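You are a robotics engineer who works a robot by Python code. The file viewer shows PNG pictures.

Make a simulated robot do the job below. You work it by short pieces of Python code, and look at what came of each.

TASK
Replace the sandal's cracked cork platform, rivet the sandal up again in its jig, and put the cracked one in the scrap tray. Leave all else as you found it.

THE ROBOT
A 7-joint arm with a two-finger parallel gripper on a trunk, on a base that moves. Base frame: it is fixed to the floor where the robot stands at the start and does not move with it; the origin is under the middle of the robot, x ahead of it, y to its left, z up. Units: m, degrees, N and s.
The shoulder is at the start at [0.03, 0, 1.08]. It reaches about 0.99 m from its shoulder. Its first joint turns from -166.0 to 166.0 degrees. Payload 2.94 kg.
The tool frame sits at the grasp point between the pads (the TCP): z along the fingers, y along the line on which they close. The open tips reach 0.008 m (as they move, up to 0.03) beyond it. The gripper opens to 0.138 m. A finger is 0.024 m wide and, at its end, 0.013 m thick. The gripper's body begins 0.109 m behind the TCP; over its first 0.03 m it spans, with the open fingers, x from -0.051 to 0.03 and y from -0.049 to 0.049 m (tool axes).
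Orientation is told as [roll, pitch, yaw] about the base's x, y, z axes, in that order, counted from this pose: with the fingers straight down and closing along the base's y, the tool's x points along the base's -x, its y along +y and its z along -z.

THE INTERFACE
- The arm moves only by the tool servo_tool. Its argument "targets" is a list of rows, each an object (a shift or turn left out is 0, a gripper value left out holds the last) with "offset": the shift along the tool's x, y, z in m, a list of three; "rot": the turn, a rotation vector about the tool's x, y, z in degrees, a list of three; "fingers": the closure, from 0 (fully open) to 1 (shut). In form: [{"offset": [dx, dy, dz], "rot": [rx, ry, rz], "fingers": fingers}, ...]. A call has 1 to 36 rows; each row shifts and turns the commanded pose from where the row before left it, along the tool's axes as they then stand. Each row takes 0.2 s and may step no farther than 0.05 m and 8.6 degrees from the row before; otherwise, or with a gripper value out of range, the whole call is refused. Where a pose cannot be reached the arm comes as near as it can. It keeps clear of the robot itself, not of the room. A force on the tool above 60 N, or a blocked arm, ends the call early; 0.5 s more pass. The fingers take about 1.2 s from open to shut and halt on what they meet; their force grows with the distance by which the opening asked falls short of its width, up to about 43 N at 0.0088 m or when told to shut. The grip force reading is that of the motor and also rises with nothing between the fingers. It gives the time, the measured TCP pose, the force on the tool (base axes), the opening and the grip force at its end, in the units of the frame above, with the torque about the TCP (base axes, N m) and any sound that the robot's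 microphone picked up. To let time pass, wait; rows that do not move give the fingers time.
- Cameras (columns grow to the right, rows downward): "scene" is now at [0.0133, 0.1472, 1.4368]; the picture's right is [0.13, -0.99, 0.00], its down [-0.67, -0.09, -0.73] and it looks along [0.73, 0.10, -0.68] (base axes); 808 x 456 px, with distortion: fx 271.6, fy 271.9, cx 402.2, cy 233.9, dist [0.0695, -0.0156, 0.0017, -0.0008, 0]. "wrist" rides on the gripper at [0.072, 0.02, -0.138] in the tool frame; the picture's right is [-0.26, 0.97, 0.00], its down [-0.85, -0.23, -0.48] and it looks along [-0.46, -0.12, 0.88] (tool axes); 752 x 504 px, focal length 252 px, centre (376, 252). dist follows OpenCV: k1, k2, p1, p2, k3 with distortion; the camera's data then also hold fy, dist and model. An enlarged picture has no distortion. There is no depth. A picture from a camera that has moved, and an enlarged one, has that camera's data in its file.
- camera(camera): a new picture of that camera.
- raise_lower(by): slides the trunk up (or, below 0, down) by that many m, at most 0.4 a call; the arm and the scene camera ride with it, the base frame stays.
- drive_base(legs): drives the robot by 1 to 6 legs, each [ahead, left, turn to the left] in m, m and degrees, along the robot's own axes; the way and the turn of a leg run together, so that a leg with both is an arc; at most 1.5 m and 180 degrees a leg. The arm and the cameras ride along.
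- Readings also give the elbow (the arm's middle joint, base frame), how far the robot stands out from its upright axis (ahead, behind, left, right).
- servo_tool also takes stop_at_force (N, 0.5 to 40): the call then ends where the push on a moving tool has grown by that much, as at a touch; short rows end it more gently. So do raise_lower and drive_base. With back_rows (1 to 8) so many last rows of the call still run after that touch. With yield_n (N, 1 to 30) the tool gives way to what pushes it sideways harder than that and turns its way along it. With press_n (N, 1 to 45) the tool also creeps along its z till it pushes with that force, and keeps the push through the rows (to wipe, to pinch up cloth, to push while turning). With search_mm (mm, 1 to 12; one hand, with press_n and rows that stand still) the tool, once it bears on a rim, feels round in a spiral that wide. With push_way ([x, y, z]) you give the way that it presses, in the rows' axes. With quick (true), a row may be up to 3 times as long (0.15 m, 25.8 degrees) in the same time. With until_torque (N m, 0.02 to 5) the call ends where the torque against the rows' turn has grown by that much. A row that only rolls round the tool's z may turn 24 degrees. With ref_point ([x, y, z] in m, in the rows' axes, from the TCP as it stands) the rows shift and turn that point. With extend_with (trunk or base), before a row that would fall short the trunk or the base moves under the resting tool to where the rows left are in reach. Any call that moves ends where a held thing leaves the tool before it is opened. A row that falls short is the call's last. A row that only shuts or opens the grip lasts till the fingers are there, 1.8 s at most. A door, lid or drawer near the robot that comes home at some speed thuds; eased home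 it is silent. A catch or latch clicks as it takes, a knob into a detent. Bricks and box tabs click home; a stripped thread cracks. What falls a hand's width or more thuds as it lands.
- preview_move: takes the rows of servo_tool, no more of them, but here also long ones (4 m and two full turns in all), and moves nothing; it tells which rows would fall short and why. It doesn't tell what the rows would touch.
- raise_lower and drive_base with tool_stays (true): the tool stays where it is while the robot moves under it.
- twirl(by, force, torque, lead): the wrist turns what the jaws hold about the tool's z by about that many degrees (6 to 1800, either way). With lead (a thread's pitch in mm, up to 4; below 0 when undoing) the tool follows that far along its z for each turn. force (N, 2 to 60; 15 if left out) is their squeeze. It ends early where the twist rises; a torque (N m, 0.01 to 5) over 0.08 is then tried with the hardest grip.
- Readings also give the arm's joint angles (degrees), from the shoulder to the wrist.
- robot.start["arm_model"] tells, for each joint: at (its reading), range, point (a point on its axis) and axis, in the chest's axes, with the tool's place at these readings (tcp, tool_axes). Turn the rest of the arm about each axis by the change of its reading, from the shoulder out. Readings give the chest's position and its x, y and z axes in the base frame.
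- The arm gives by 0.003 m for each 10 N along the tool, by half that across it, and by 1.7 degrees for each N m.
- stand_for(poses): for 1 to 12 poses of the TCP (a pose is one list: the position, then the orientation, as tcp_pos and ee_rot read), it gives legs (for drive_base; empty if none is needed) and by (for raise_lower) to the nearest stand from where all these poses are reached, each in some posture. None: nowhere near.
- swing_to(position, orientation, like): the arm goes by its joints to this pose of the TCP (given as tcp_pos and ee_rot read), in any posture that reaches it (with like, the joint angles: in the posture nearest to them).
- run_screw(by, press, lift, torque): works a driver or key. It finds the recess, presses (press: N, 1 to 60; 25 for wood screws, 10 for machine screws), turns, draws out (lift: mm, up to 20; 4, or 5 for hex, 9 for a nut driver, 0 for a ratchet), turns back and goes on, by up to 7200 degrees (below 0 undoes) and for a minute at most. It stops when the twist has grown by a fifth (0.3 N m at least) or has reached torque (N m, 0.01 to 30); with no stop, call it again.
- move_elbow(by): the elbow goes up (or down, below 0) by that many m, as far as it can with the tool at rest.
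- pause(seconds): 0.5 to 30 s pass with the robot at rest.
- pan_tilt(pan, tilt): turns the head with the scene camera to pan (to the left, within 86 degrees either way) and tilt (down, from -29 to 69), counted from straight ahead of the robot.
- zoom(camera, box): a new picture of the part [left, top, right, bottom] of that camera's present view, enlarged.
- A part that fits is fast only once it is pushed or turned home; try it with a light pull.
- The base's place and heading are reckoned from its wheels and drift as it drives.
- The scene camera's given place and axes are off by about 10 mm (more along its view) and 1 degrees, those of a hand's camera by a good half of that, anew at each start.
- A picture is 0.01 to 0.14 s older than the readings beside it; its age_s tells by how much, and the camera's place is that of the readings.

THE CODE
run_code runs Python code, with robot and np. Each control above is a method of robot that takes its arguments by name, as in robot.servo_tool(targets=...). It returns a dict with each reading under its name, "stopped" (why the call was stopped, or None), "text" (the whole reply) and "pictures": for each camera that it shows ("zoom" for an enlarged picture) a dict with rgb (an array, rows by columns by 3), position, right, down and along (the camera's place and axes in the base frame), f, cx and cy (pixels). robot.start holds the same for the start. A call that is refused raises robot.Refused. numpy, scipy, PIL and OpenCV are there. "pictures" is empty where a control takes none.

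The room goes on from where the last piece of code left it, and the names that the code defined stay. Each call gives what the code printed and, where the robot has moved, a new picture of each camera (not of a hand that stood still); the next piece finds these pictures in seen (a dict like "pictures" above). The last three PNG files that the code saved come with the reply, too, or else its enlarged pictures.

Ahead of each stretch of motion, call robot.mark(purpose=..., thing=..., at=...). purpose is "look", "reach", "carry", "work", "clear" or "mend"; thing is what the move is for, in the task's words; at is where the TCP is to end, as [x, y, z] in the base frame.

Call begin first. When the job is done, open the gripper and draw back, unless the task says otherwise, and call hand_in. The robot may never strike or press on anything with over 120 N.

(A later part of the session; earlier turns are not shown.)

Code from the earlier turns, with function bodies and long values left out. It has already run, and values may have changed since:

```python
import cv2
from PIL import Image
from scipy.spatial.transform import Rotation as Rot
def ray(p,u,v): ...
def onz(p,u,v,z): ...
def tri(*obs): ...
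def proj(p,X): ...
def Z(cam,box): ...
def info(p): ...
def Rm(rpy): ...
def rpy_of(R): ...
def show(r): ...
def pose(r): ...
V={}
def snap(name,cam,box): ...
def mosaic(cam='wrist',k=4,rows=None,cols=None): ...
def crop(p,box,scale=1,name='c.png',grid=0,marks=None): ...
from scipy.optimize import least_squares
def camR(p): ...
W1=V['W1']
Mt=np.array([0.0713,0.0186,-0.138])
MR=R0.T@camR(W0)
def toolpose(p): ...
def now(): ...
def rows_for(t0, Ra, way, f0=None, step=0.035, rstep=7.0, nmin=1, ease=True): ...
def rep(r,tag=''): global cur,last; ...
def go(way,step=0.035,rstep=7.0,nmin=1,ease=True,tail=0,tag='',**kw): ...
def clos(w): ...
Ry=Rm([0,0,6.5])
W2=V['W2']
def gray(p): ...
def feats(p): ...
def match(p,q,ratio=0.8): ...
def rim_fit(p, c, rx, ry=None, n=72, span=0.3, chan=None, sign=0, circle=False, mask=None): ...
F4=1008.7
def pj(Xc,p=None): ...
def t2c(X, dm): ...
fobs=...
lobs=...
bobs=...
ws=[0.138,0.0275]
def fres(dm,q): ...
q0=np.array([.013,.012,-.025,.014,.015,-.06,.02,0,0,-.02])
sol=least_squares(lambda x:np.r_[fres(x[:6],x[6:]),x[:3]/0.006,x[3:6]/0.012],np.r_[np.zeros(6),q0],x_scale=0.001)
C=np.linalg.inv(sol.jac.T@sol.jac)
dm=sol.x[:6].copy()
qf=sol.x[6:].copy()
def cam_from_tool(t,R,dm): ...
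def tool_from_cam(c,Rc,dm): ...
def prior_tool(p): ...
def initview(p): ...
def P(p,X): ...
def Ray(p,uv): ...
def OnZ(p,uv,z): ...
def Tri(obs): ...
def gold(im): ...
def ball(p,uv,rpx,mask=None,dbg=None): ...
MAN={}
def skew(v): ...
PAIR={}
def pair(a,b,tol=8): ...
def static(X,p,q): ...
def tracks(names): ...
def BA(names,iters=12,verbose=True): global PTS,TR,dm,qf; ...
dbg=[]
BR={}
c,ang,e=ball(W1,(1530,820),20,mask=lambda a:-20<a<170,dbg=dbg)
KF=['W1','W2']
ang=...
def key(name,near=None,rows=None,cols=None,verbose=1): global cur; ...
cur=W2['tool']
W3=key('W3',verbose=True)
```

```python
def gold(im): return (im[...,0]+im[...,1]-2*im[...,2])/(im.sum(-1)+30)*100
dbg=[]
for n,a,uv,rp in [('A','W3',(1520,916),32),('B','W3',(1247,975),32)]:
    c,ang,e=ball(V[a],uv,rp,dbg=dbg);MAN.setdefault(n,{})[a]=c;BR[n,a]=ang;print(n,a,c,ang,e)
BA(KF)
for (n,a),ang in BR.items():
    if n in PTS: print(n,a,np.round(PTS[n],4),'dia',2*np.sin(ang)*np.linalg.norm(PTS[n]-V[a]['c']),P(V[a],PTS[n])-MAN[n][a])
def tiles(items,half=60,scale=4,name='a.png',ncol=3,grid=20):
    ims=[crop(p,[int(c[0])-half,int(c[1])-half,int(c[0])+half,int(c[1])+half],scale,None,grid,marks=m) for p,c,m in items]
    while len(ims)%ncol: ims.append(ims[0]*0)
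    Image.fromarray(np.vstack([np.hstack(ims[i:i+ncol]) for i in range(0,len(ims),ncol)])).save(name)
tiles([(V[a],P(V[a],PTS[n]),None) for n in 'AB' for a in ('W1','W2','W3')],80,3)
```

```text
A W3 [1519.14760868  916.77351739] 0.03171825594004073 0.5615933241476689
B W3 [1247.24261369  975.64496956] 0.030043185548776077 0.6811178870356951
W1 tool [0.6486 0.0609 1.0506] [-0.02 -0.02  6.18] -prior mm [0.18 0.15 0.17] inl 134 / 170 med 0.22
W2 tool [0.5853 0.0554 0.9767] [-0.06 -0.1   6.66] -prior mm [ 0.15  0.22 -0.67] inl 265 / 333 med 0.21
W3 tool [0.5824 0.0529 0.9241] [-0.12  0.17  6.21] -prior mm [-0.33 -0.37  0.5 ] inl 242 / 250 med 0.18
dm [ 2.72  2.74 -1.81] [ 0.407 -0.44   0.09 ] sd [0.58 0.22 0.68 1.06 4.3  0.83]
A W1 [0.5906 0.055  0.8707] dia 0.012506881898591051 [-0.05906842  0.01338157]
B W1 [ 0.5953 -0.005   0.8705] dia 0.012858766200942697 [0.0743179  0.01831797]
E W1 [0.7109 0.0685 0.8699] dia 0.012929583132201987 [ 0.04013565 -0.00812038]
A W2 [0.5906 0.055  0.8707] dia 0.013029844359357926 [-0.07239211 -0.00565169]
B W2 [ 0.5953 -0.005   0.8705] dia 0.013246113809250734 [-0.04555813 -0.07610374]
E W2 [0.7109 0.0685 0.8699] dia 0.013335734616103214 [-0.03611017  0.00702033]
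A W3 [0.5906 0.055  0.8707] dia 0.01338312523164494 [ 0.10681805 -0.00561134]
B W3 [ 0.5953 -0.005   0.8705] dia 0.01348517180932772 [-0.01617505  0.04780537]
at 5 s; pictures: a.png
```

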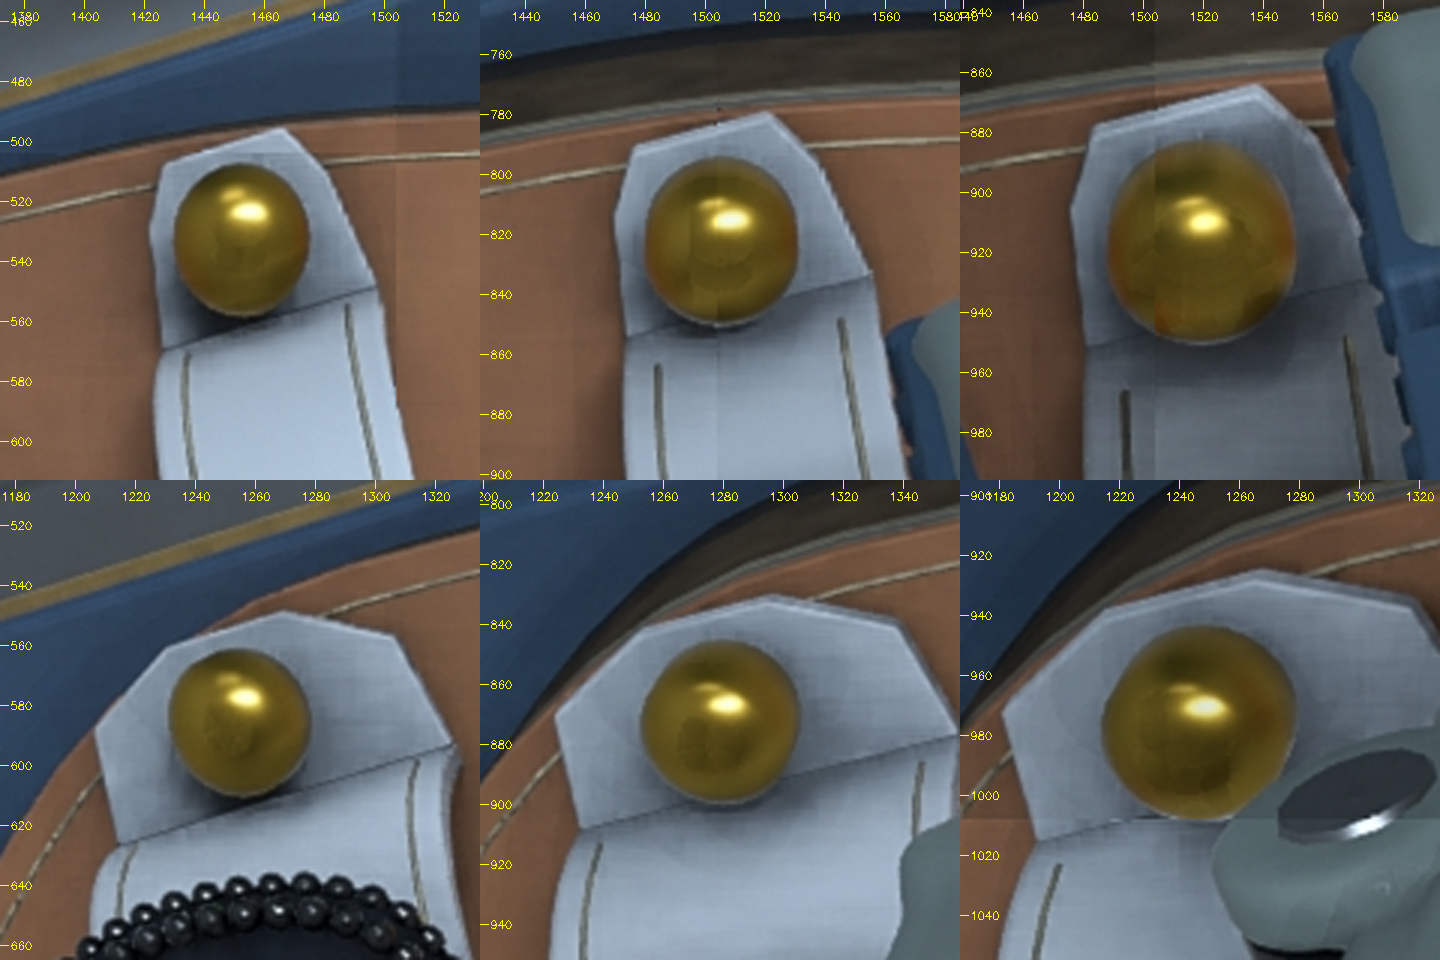

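```python
for n,o in {'Afl':[(1425.5,569.5),(1474,854.5),(1481.5,951.5)],'Afr':[(1497.5,548.5),(1555.5,833.5),(1575,929)],'Aor':[(1466,496.5),(1521,781.5),(1538,868.5)],'Bfl':[(1214.5,626),(1232.5,908),(1192.5,1015)],'Bap':[(1270,549),(1296,832.5),(1267,929)],'Bl':[(1206.5,589),(1224,871),(1181,972.5)],'stitchL':[(1434,570.5),(1484,863.5),(1494,966)],'stitchR':[(1487.5,554),(1545.5,848),(1568.5,948)]}.items():
    X,e=Tri(list(zip((W1,W2,W3),o)));print(n,np.round(X,4),np.round(e,1))
crop(W3,[1650,760,2080,1000],3,'a.png',20)
z=Z('scene',[410,290,477,335]);Image.fromarray(z['rgb']).save('b.png')
z=Z('scene',[465,295,532,340]);Image.fromarray(z['rgb']).save('c.png')
```

```text
Afl [0.5992 0.0453 0.8668] [0.8 0.5 0.7]
Afr [0.5969 0.0667 0.8666] [0.8 1.6 3.1]
Aor [0.582  0.0602 0.8668] [0.1 0.5 0.5]
Bfl [ 0.6045 -0.0212  0.867 ] [0.  0.1 0.1]
Bap [0.5865 0.0011 0.8674] [0.4 0.5 0.3]
Bl [ 0.5941 -0.0207  0.8665] [0.  0.2 0.3]
stitchL [0.5991 0.0482 0.8747] [0.3 0.1 0.4]
stitchR [0.5972 0.0642 0.875 ] [0.3 0.1 0.3]
at 5 s; pictures: a.png, b.png, c.png
```

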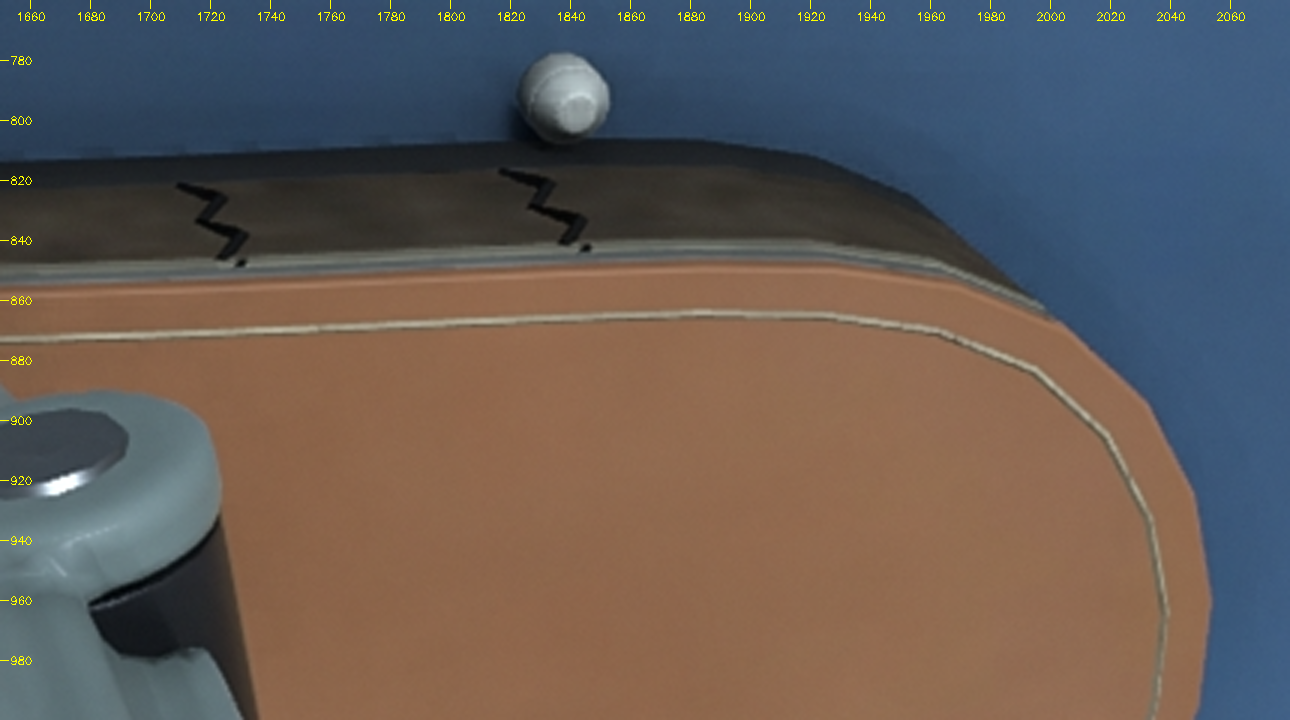

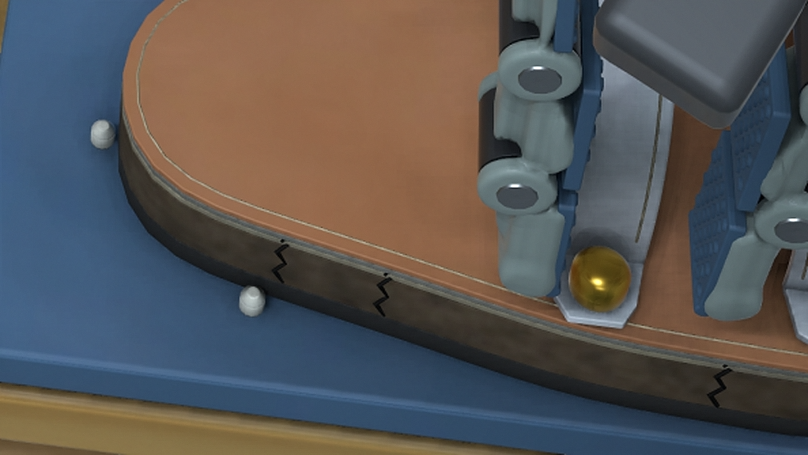

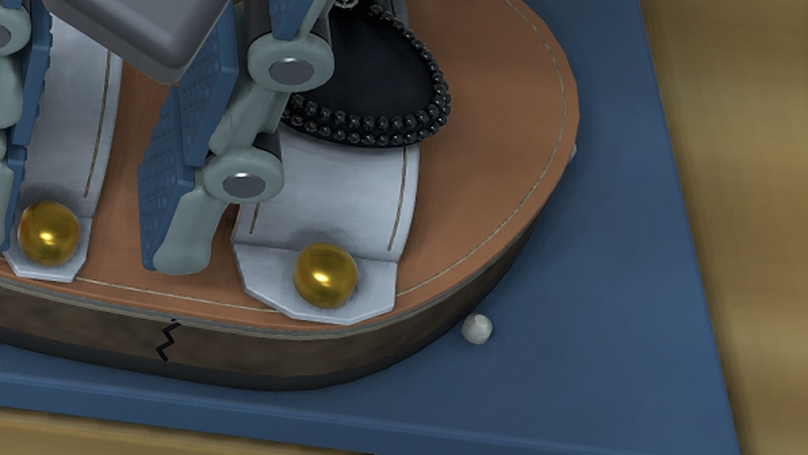

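```python
def static(X,p,q):
    if 0.56<X[0]<0.70 and -0.075<X[1]<0.178 and X[2]>0.842: return False
    return True
yaw=6.3;ex=np.array([np.cos(np.radians(yaw)),np.sin(np.radians(yaw)),0]);ey=np.array([-ex[1],ex[0],0]);ez=np.array([0,0,1.]);Ry=Rm([0,0,yaw])
cur=W3['tool'];gA=PTS['A']-0.007*ex;gA[2]=0.8987
r=go([(gA,Ry,None)],step=0.01,stop_at_force=6)
W4=key('W4');print(gA, (cur[0]-gA)*1000)
crop(W4,[1300,780,1750,1130],2.5,'a.png',50)
```

```text
t 6.4 pos [0.5839 0.0539 0.8972] rpy [-0.1   0.15  6.2 ] F [0.2, -0.1, 1.0] M [0.03, 0.01, -0.02] w 0.0275 g 0.5 stop None ["joints allow a turn about the tool's z of: [170.0, -240.0]"]
W4 tool [0.5836 0.0539 0.8976] [-0.11  0.13  6.23] -prior mm [-0.58  0.14  0.37] inl 309 / 325 med 0.19
dm [ 3.05  2.68 -1.5 ] [ 0.393 -0.59   0.08 ] sd [0.51 0.21 0.63 1.02 3.72 0.81]
[0.58363325 0.0541979  0.8987    ] [ 0.01046843 -0.29308676 -1.06109126]
at 6 s; pictures: scene, wrist, a.png
```

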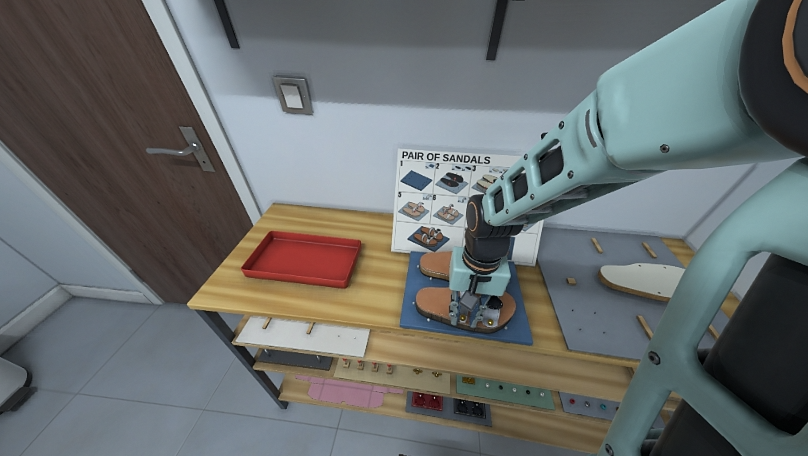

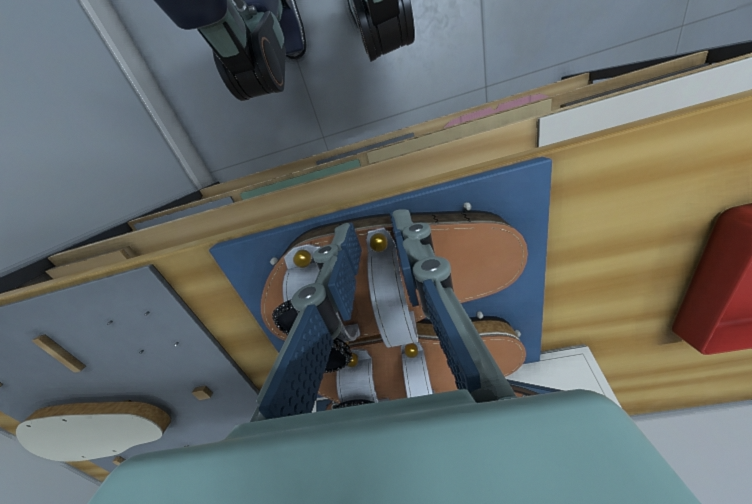

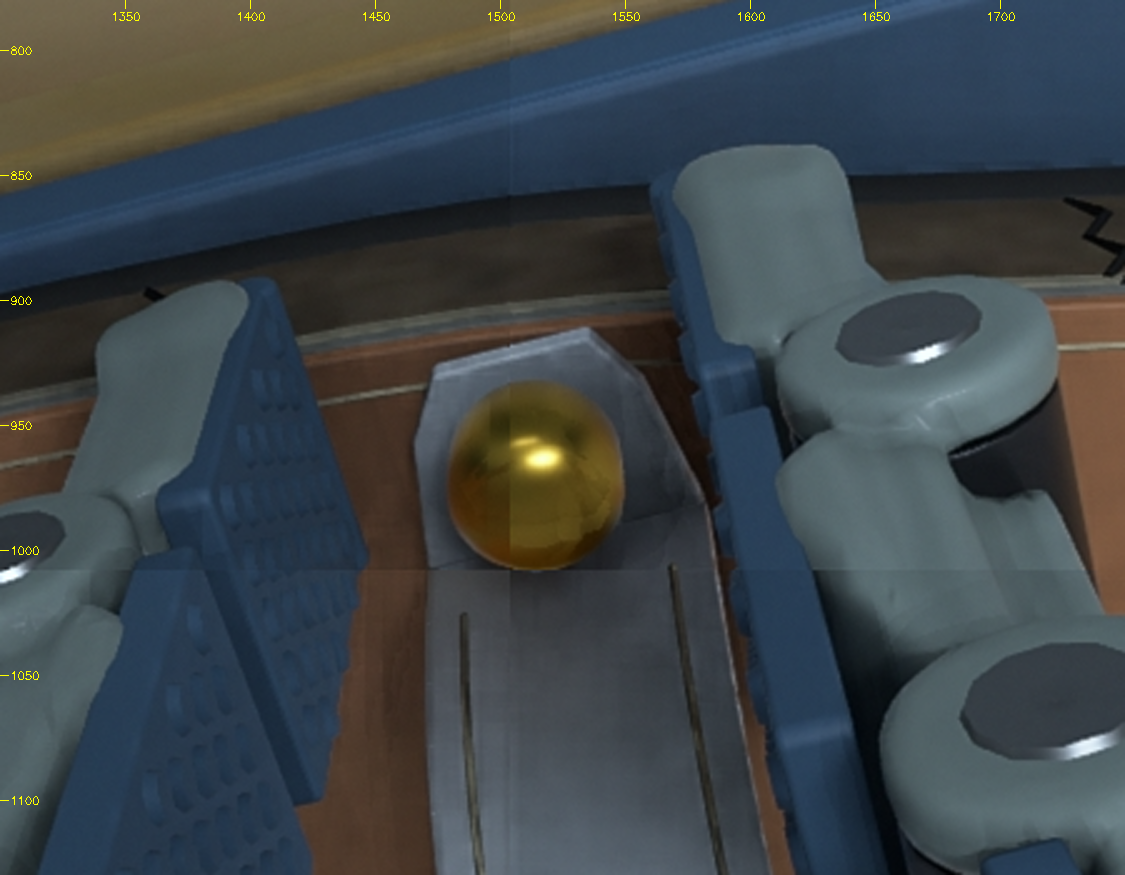

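```python
for n,o in {'Afl':[(1425.5,569.5),(1474,854.5),(1481.5,951.5),(1471.5,1007)],'Aor':[(1466,496.5),(1521,781.5),(1538,868.5),(1535.5,916.5)],'Bfl':[(1214.5,626),(1232.5,908),(1192.5,1015)],'Bap':[(1270,549),(1296,832.5),(1267,929)],'Bl':[(1206.5,589),(1224,871),(1181,972.5)]}.items():
    MAN[n]=dict(zip(('W1','W2','W3','W4'),o))
dbg=[]
for n,a,uv,rp in [('A','W4',(1514,970),36),('B','W4',(1211,1034),36)]:
    c,ang,e=ball(V[a],uv,rp,dbg=dbg);MAN.setdefault(n,{})[a]=c;BR[n,a]=ang;print(n,a,c,ang,e)
Image.fromarray(np.hstack(dbg)).save('a.png')
BA(KF);cur=W4['tool']
def intool(X,tp=None):
    t,R=tp or cur;return (np.array(X)-t)@R
for n in PTS: print(n,np.round(PTS[n],4),np.round(intool(PTS[n])*1000,1),[np.round(np.linalg.norm(P(V[a],PTS[n])-u),1) for a,u in MAN[n].items()])
print(np.round(qf*1000,2))
```

```text
A W4 [1514.64340149  970.10919525] 0.03651210872915819 0.6831907785460132
B W4 [1210.24225054 1034.64039653] 0.03383904462254279 0.45446084118319874
W1 tool [0.6487 0.0609 1.0506] [-0.02  0.02  6.18] -prior mm [0.31 0.11 0.24] inl 144 / 186 med 0.23
W2 tool [0.5854 0.0554 0.9765] [-0.06 -0.12  6.66] -prior mm [ 0.32  0.16 -0.83] inl 306 / 411 med 0.27
W3 tool [0.5827 0.0529 0.9238] [-0.12  0.14  6.21] -prior mm [-0.03 -0.39  0.24] inl 348 / 418 med 0.23
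W4 tool [0.5836 0.0539 0.8976] [-0.11  0.13  6.23] -prior mm [-0.61  0.12  0.35] inl 309 / 328 med 0.19
dm [ 3.05  2.68 -1.5 ] [ 0.392 -0.59   0.08 ] sd [0.51 0.21 0.63 1.02 3.72 0.81]
A [0.5912 0.055  0.8702] [-7.7  0.3 27.4] [np.float64(0.0), np.float64(0.1), np.float64(0.2), np.float64(0.3)]
B [ 0.5958 -0.005   0.8701] [ -5.8 -59.8  27.6] [np.float64(0.1), np.float64(0.1), np.float64(0.2), np.float64(0.6)]
E [0.7115 0.0686 0.8699] [-128.8    0.8   27.4] [np.float64(0.0), np.float64(0.0)]
Afl [0.5998 0.0453 0.8662] [-15.2 -10.2  31.4] [np.float64(1.0), np.float64(0.5), np.float64(0.5), np.float64(0.2)]
Aor [0.5826 0.0603 0.8666] [ 0.3  6.5 31. ] [np.float64(0.2), np.float64(0.8), np.float64(0.2), np.float64(0.2)]
Bfl [ 0.6051 -0.0212  0.8666] [-13.3 -76.9  31.1] [np.float64(0.1), np.float64(0.1), np.float64(0.1)]
Bap [0.587  0.0011 0.867 ] [  2.3 -52.8  30.8] [np.float64(0.4), np.float64(0.5), np.float64(0.1)]
Bl [ 0.5947 -0.0207  0.866 ] [ -3.  -75.3  31.7] [np.float64(0.0), np.float64(0.2), np.float64(0.2)]
[ 12.88  13.82 -28.76  12.65  14.85 -68.79  21.43   0.39   1.71 -24.5 ]
at 6 s; pictures: a.png
```

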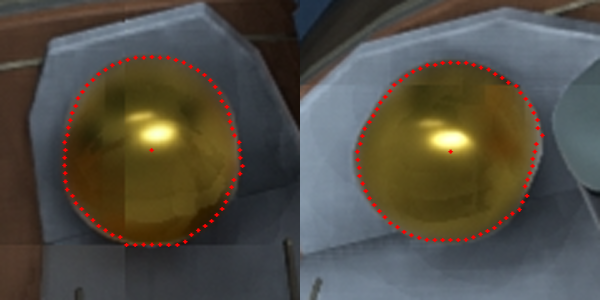

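```python
def grip(w,tag='grip'):
    r=robot.servo_tool(targets=[{'fingers':clos(w)}]);rep(r,tag);return r
def rel(d,n=1,tag='',fingers=None,**kw):   # base-frame shift, in n equal rows
    o=(cur[1].T@np.array(d,float)/n).tolist()
    rows=[dict(offset=o,**({'fingers':clos(fingers)} if fingers is not None else {})) for _ in range(n)]
    r=robot.servo_tool(targets=rows,**kw);rep(r,tag);return r
grip(0.005)
robot.mark(purpose='work',thing='pull the near rivet cap off the instep strap',at=[0.5836,0.0539,0.91])
r=rel([0,0,0.004],2,'pull')
z=Z('wrist',[330,200,420,275]);Image.fromarray(z['rgb']).save('a.png')
z=Z('scene',[410,285,530,345]);Image.fromarray(z['rgb']).save('b.png')
```

```text
grip t 7.4 pos [0.5818 0.0539 0.8975] rpy [0.39 0.18 6.6 ] F [-0.3, -0.1, 1.0] M [0.0, 0.03, -0.03] w 0.0133 g 32.9 stop None ['mean force: [-0.03, -0.19, 0.15]', "joints allow a turn about the tool's z of: [170.0, -240.0]"]
pull t 8.3 pos [0.5843 0.053  0.9009] rpy [0.31 0.34 6.65] F [1.4, -0.2, -2.5] M [-0.08, 0.11, -0.01] w 0.0133 g 32.4 stop None ["joints allow a turn about the tool's z of: [170.0, -240.0]"]
at 8 s; pictures: scene, wrist, a.png, b.png
```

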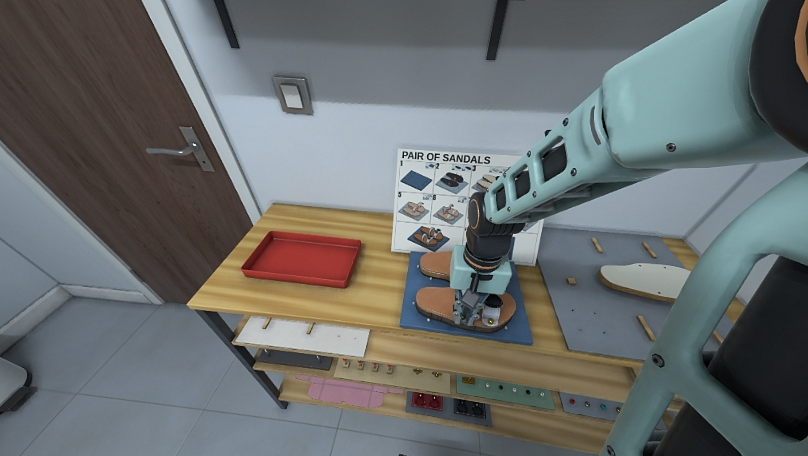

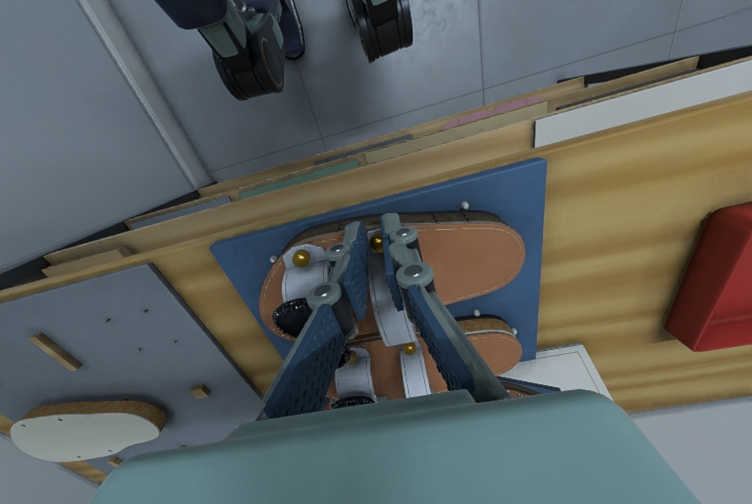

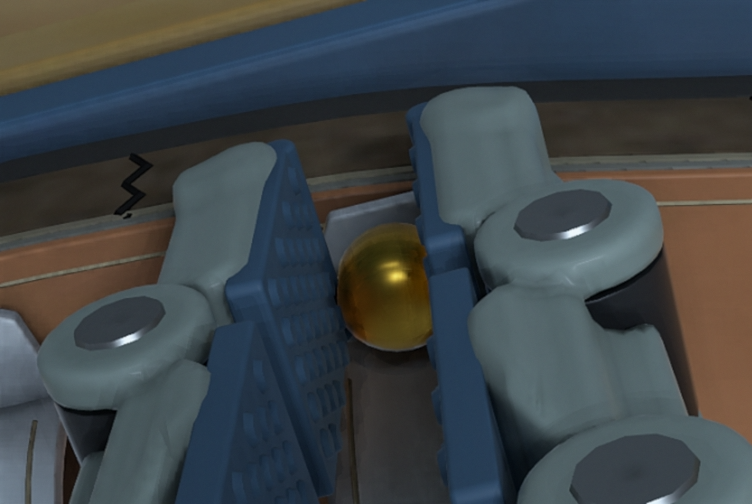

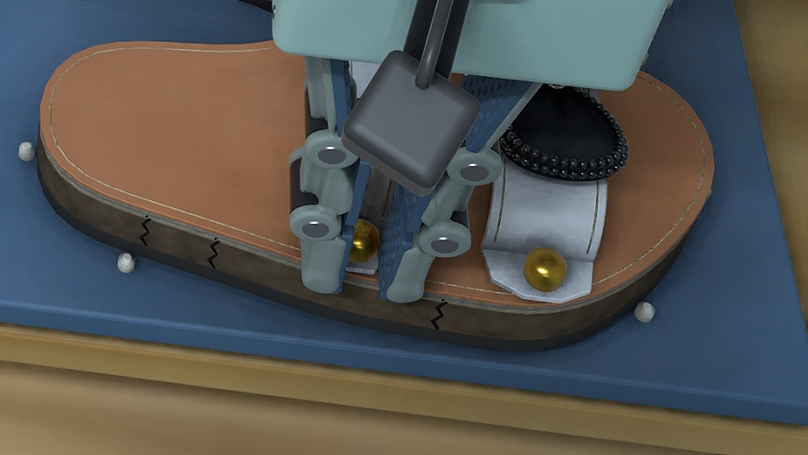

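```python
def loc(name=None,near=3,rows=(1,2),cols=None,quiet=False):
    # place of the hand from the map, without changing the map
    global cur
    p=mosaic(rows=rows,cols=cols);initview(p)
    if name: V[name]=p
    T,X,oi,ov,e,names=TR
    cand=sorted(names,key=lambda a:np.linalg.norm(V[a]['c']-p['c'])+0.1*Rot.from_matrix(V[a]['Rc'].T@p['Rc']).magnitude())[:near]
    XX=[];UU=[];seen_=set()
    for a in cand:
        q=V[a];look={tuple(np.round(o[a],2)):k for k,(n,o,s) in enumerate(T) if a in o and n is None}
        for i,j in match(q,p,0.85):
            k=look.get(tuple(np.round(q['kp'][i],2)))
            if k is not None and (k,j) not in seen_ and static(X[k],p,p) and np.linalg.norm(P(p,X[k])-p['kp'][j])<25 and e[oi==k].max()<1.5:
                seen_.add((k,j));XX.append(X[k]);UU.append(p['kp'][j])
    XX=np.array(XX);UU=np.array(UU);c0,Rc0=p['c'].copy(),p['Rc'].copy();pt=prior_tool(p)
    def f(x):
        p['c']=c0+x[:3];p['Rc']=Rot.from_rotvec(x[3:]).as_matrix()@Rc0;t,R=tool_from_cam(p['c'],p['Rc'],dm)
        return np.r_[((P(p,XX)-UU)/0.5).ravel(),(t-pt[0])/0.002,Rot.from_matrix(R@pt[1].T).as_rotvec()/0.003]
    x=np.zeros(6)
    for fs in (10,3,1): s=least_squares(f,x,loss='cauchy',f_scale=fs,x_scale=1e-3);x=s.x
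    f(x);er=np.linalg.norm(P(p,XX)-UU,axis=1);p['tool']=cur=tool_from_cam(p['c'],p['Rc'],dm);p['inl']=(XX[er<1],UU[er<1])
    if not quiet: print('loc',np.round(cur[0],4),np.round(rpy_of(cur[1]),2),'-prior',np.round((cur[0]-pt[0])*1000,1),'inl',int((er<1).sum()),'/',len(er),'med',round(float(np.median(er)),2))
    return p
p=loc('L1')
c,ang,e=ball(p,P(p,PTS['B']),36);print('B pred',P(p,PTS['B']),'seen',c,'if lifted 3mm',P(p,PTS['B']+[0,0,.003]))
crop(p,[1000,750,2200,1450],1.1,'a.png',100,marks=[P(p,PTS[n]) for n in PTS]+[(*u,(0,255,0)) for u in p['inl'][1]])
print(robot.pause.__doc__)
```

```text
loc [0.584  0.0543 0.9013] [0.35 0.3  6.67] -prior [-0.5  0.4  0.6] inl 41 / 67 med 0.64
B pred [1209.10361735 1023.33744197] seen [1205.80543288 1033.77918882] if lifted 3mm [1205.12386016 1031.02542963]
None
at 8 s; pictures: a.png
```

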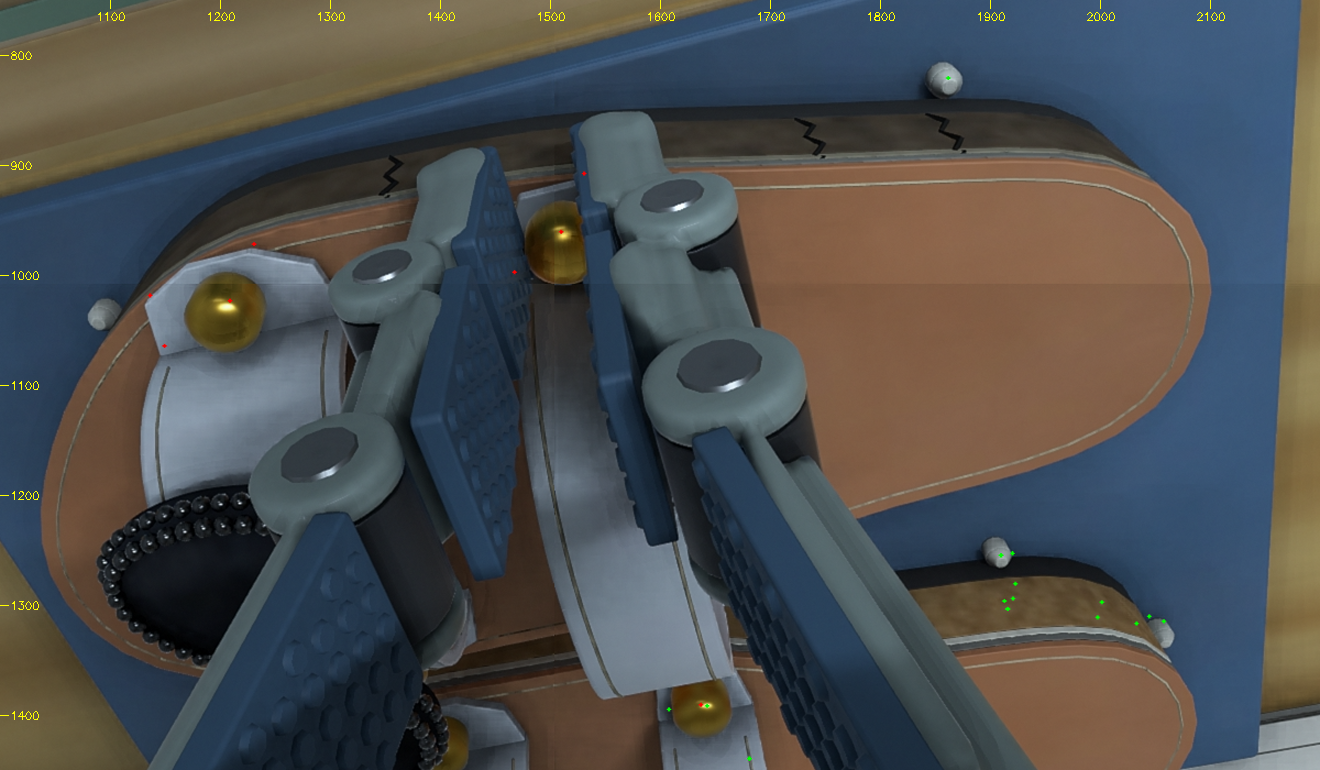

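```python
r=robot.pause(seconds=1.0);rep(r,'pause');print(r['text'])
p=loc('L2')
c,ang,e=ball(p,P(p,PTS['B']+[0,0,.003]),36);print('B pred',P(p,PTS['B']),'seen',c)
z=Z('scene',[410,295,477,335]);Image.fromarray(z['rgb']).save('b.png')
z=Z('scene',[460,298,527,338]);Image.fromarray(z['rgb']).save('c.png')
```

```text
pause t 9.3 pos [0.5842 0.0531 0.9009] rpy [0.31 0.31 6.65] F [1.1, 0.1, -3.2] M [-0.03, 0.07, -0.01] w 0.0133 g 32.5 stop None ['mean force: [0.99, -0.44, -2.61]']
time_s: 9.3
tcp_pos: [0.5848, 0.055, 0.9007]
ee_rot: [0.5, 0.3, 6.7]
wrist_force: [1.1, 0.1, -3.2]
mean force: [0.99, -0.44, -2.61]
moment: [-0.03, 0.07, -0.01]
grip_width: 0.0133
grasp_force: 32.5
joint angles: [-1.5, 10.3, 9.8, 131.8, -2.1, 38.2, 12.3]
elbow: [0.3562, -0.0263, 1.4269]
trunk travel left (down, up): [-0.3, 0.154]
robot x, y, heading: [0.2306, -0.0489, 6.0]
stands out: [0.415, 0.283, 0.283, 0.283]
chest position: [0.2325, -0.0488, 1.0789]
chest axes: [[0.9941, 0.1083, -0.0003], [-0.1083, 0.9941, 0.0], [0.0003, 0.0, 1.0]]
head pan, tilt: [7.5, 42.7]
loc [0.584  0.0543 0.9013] [0.35 0.27 6.67] -prior [-0.5  0.3  0.5] inl 46 / 75 med 0.74
B pred [1209.00829246 1023.19280964] seen [1205.61936343 1033.74572667]
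at 9 s; pictures: scene, wrist, b.png, c.png
```

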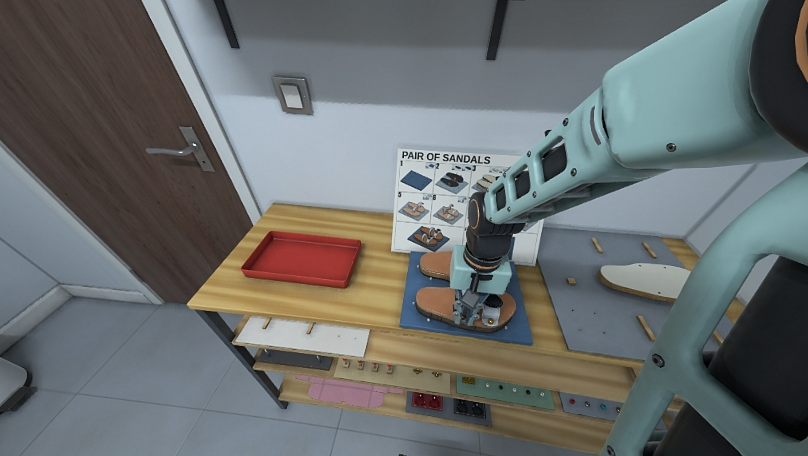

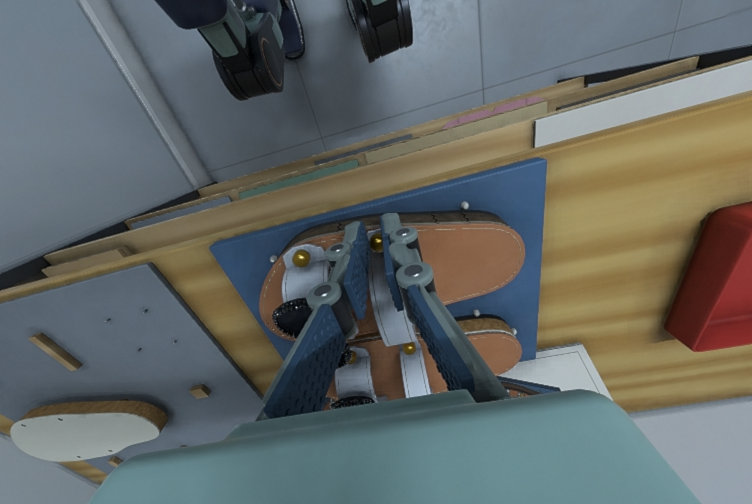

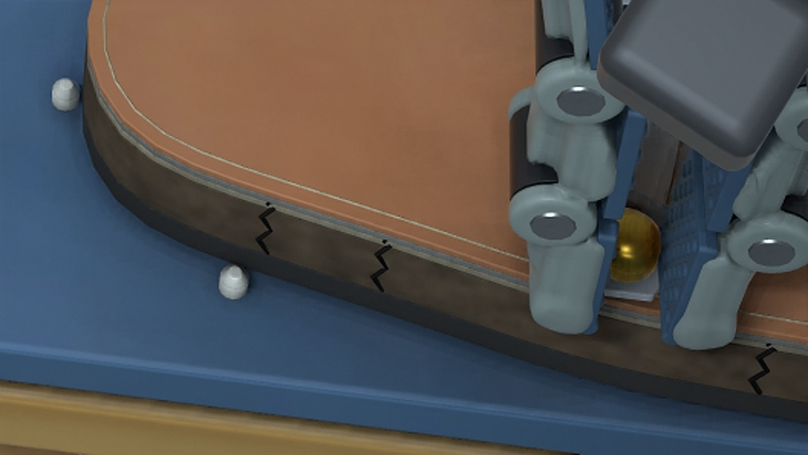

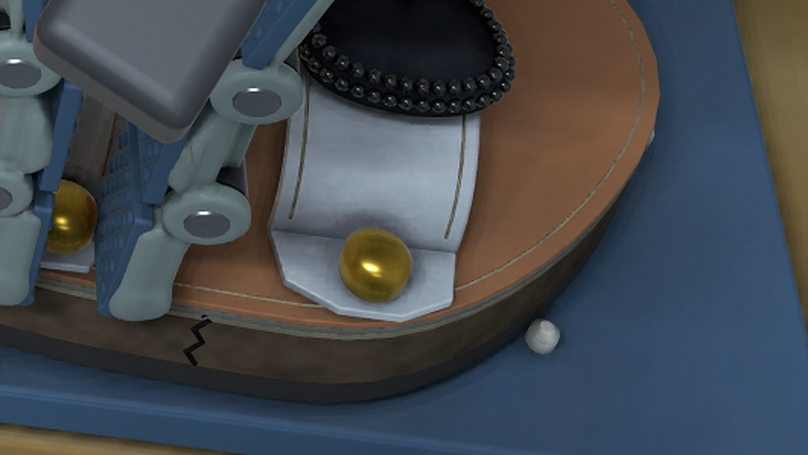

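```python
def warpz(p,z,x0,x1,y0,y1,res=0.0002):
    # top view on the plane z: rows go from far (x1) to near (x0), columns from left (y1) to right (y0)
    xs=np.arange(x1,x0,-res);ys=np.arange(y1,y0,-res);Xg,Yg=np.meshgrid(xs,ys,indexing='ij')
    uv=P(p,np.stack([Xg,Yg,np.full_like(Xg,z)],-1)).astype(np.float32)-0.5
    return cv2.remap(p['rgb'],uv[...,0],uv[...,1],cv2.INTER_CUBIC)
def flick(a,b):
    g=lambda im:cv2.cvtColor(im,cv2.COLOR_RGB2GRAY);A,B=g(a),g(b);return np.dstack([A,B,B])
L2=V['L2']
Image.fromarray(flick(warpz(W4,0.84,0.54,0.78,-0.13,0.21,0.00025),warpz(L2,0.84,0.54,0.78,-0.13,0.21,0.00025))).save('a.png')
T,X,oi,ov,e,names=TR
print(np.round(L2['inl'][0],3))
```

```text
[[ 0.652 -0.602  0.618]
 [ 0.652 -0.602  0.618]
 [ 0.665 -0.596  0.626]
 [ 0.605 -0.18   0.827]
 [ 0.662 -0.213  0.829]
 [ 0.659 -0.212  0.828]
 [ 0.606 -0.179  0.821]
 [ 0.708 -0.206  0.828]
 [ 0.654 -0.589  0.139]
 [ 0.65  -0.596  0.03 ]
 [ 0.625 -0.303  0.457]
 [ 0.624 -0.306  0.428]
 [ 0.587 -0.03   0.827]
 [ 0.557 -0.145  0.006]
 [ 0.599  0.018  0.404]
 [ 0.599  0.018  0.404]
 [ 0.579  0.035  0.474]
 [ 0.721  0.059  0.863]
 [ 0.709  0.07   0.873]
 [ 0.708  0.145  0.839]
 [ 0.708  0.145  0.839]
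 [ 0.709  0.145  0.839]
 [ 0.712  0.142  0.851]
 [ 0.712  0.142  0.851]
 [ 0.714  0.145  0.847]
 [ 0.715  0.148  0.841]
 [ 0.715  0.162  0.854]
 [ 0.713  0.164  0.852]
 [ 0.738  0.185  0.834]
 [ 0.741  0.185  0.843]
 [ 0.809  0.4    0.816]
 [ 0.813  0.403  0.817]
 [ 0.655 -0.43   0.638]
 [ 0.715 -0.256  0.827]
 [ 0.659 -0.212  0.828]
 [ 0.65  -0.626  0.129]
 [ 0.625 -0.63   0.038]
 [ 0.625 -0.63   0.038]
 [ 0.594 -0.103  0.835]
 [ 0.587 -0.03   0.827]
 [ 0.71   0.078  0.864]
 [ 0.585  0.13   0.839]
 [ 0.788  0.379  0.85 ]
 [ 0.557 -0.145  0.006]
 [ 0.599 -0.13   0.055]
 [ 0.709  0.07   0.873]]
at 9 s; pictures: a.png
```

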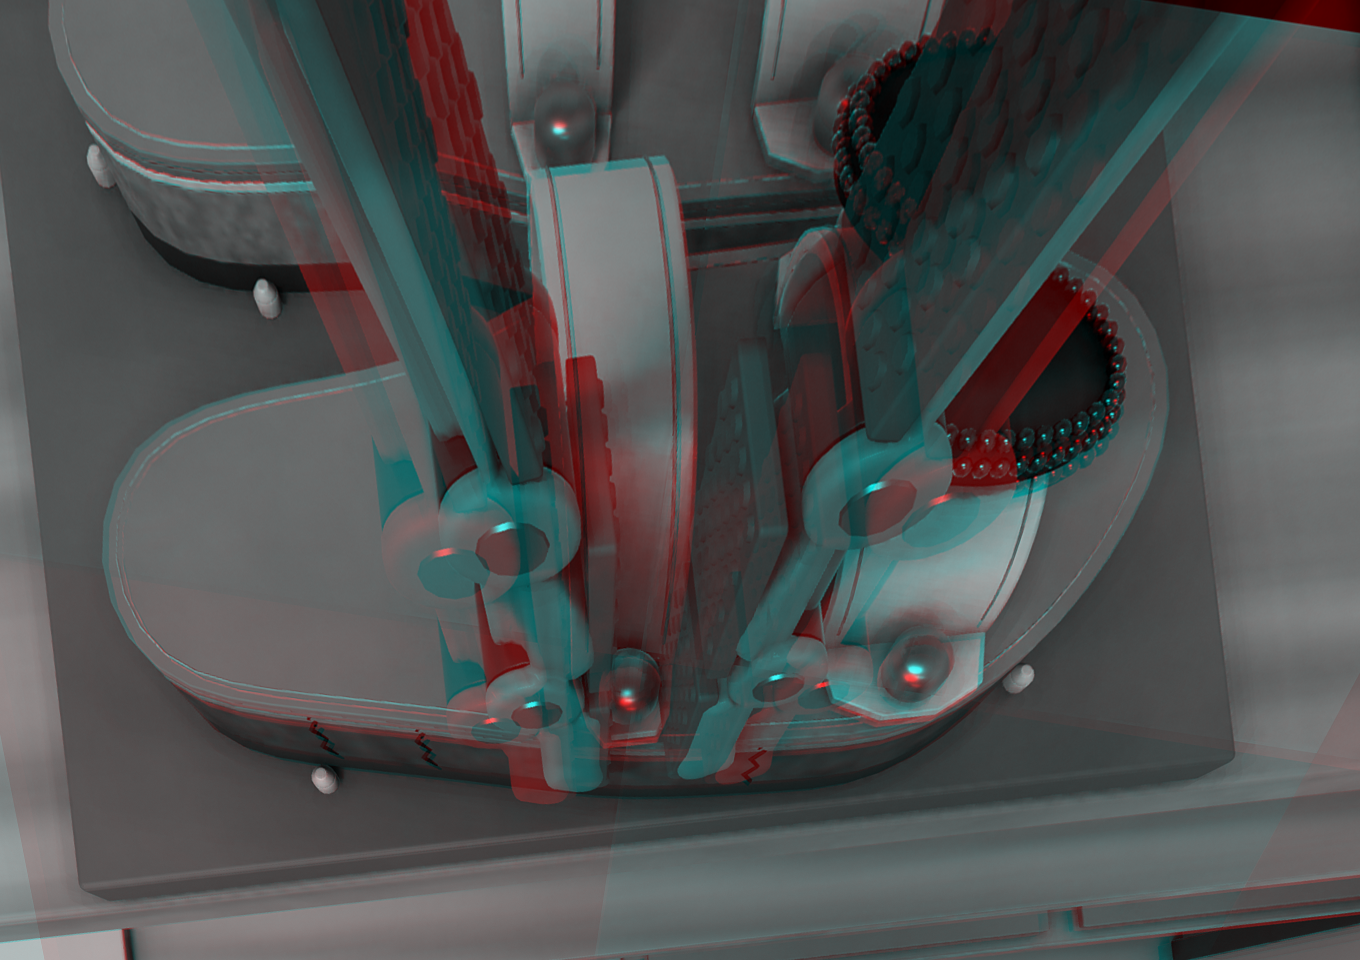

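```python
robot.mark(purpose='work',thing='twist the near rivet cap loose',at=[0.584,0.054,0.9])
r=robot.servo_tool(targets=[{'rot':[0,0,-1.0]} for _ in range(7)],ref_point=[-0.0077,0.0003,0.027],until_torque=0.15);rep(r,'twist')
p=loc('L3')
c,ang,e=ball(p,P(p,PTS['B']+[0,0,.003]),36);print('B pred',P(p,PTS['B']),'seen',c)
Image.fromarray(flick(warpz(W4,0.84,0.54,0.78,-0.13,0.21,0.00025),warpz(p,0.84,0.54,0.78,-0.13,0.21,0.00025))).save('a.png')
z=Z('scene',[410,285,530,345]);Image.fromarray(z['rgb']).save('b.png')
```

```text
twist t 11.0 pos [0.5835 0.054  0.9005] rpy [ 0.05  0.02 13.44] F [1.6, -0.4, -2.1] M [0.05, -0.07, -0.05] w 0.0133 g 32.1 stop None ["joints allow a turn about the tool's z of: [170.0, -240.0]"]
loc [0.5839 0.0536 0.9004] [ 0.15  0.11 13.4 ] -prior [-0.4 -0.5 -0. ] inl 33 / 61 med 0.88
B pred [1196.96093027  994.26191185] seen [1194.23614411 1001.65597699]
at 11 s; pictures: scene, wrist, a.png, b.png
```

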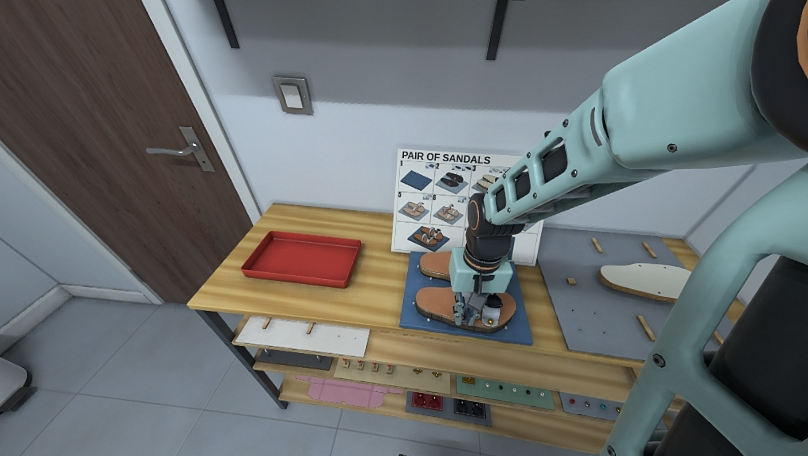

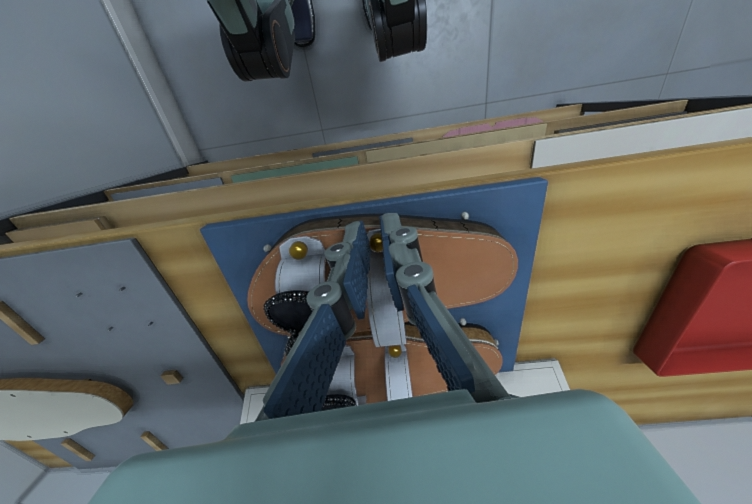

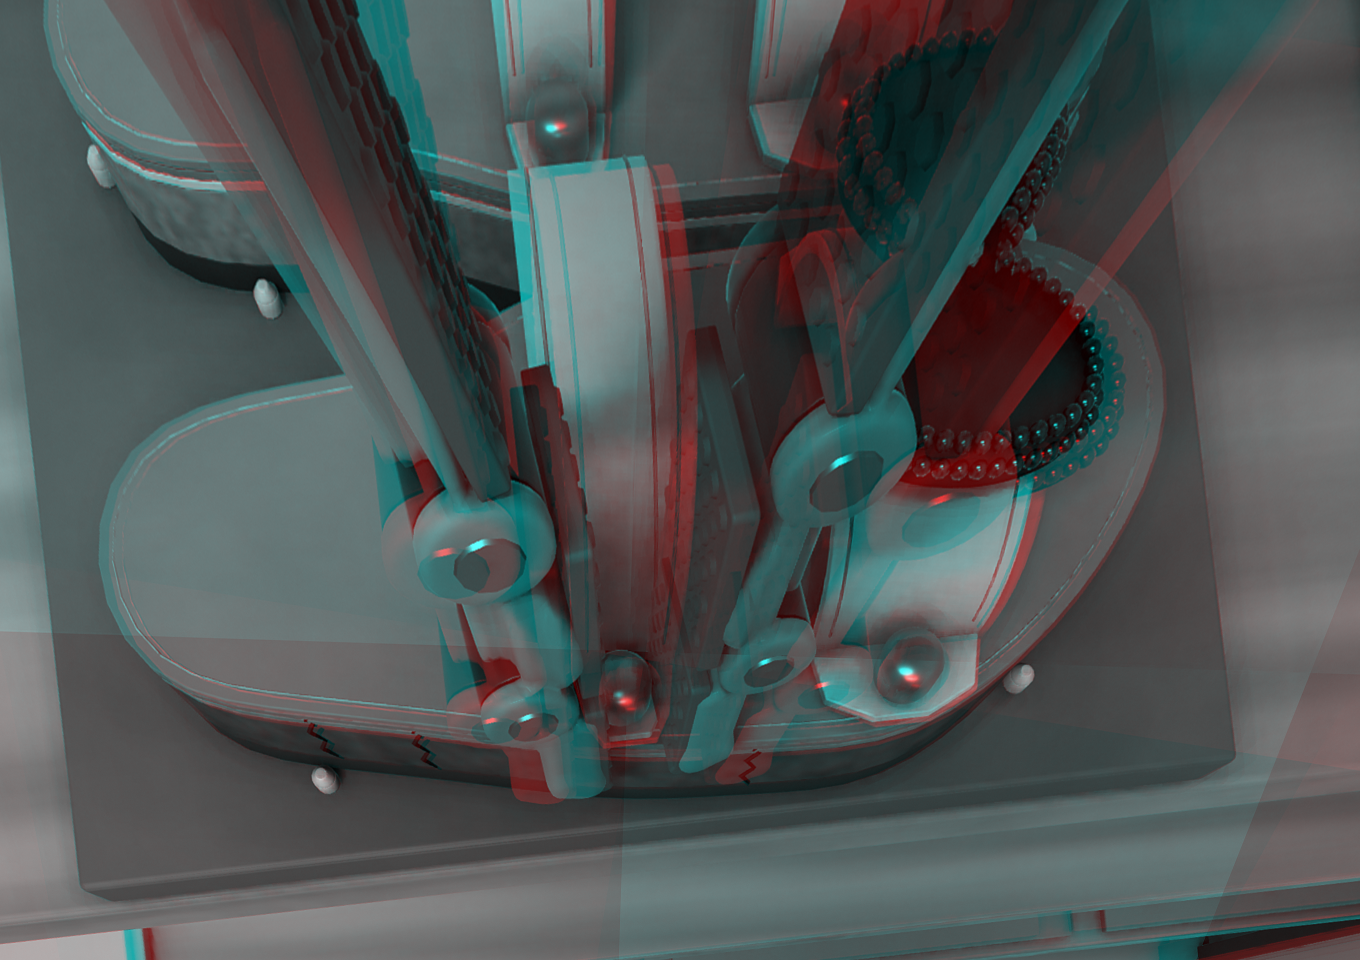

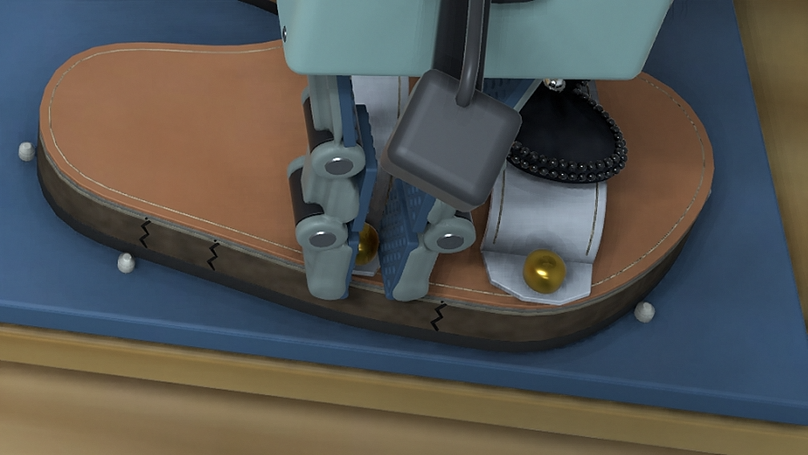

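```python
robot.mark(purpose='work',thing='seat the fingertips on the tab to lever the rivet cap',at=[0.5836,0.0539,0.896])
t_go=np.array([0.5836,0.0539,0.8975])
r=go([(t_go,Ry,None)],step=0.01,rstep=4)
grip(0.018,'open')
r=rel([0,0,-0.004],4,'touch',stop_at_force=3)
p=loc('L4')
c,ang,e=ball(p,P(p,PTS['B']),36);print('B pred',P(p,PTS['B']),'seen',c)
crop(p,[1300,780,1750,1130],2.5,'a.png',50,marks=[P(p,PTS[n]) for n in PTS])
```

```text
t 12.1 pos [0.5832 0.0534 0.8987] rpy [ 0.09 -0.06  6.4 ] F [-2.0, 1.2, -0.9] M [0.07, -0.01, 0.0] w 0.0133 g 32.9 stop None ["joints allow a turn about the tool's z of: [170.0, -240.0]"]
open t 13.3 pos [0.5833 0.0536 0.8986] rpy [0.12 0.02 6.47] F [0.2, 0.4, -1.5] M [0.01, -0.02, 0.03] w 0.0177 g 0.1 stop None ['mean force: [-0.06, -0.06, -0.21]', "joints allow a turn about the tool's z of: [170.0, -240.0]"]
touch t 14.7 pos [0.5813 0.0547 0.8957] rpy [ 0.13 -0.01  6.42] F [0.7, -0.4, 0.6] M [-0.03, -0.02, 0.02] w 0.0177 g 0.1 stop stopped in row 4: the force on the tool changed by as much as was asked; the commanded pose now lies on the row's line, as far along as the tool got ["joints allow a turn about the tool's z of: [170.0, -240.0]", "stopped in row 4: the force on the tool changed by as much as was asked; the commanded pose now lies on the row's line, as far along as the tool got"]
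loc [0.5828 0.0544 0.8962] [ 0.07 -0.07  6.4 ] -prior [-0.2 -0.4  0.4] inl 43 / 73 med 0.71
B pred [1205.40656229 1041.65572713] seen [1202.29690344 1042.47365404]
at 15 s; pictures: scene, wrist, a.png
```

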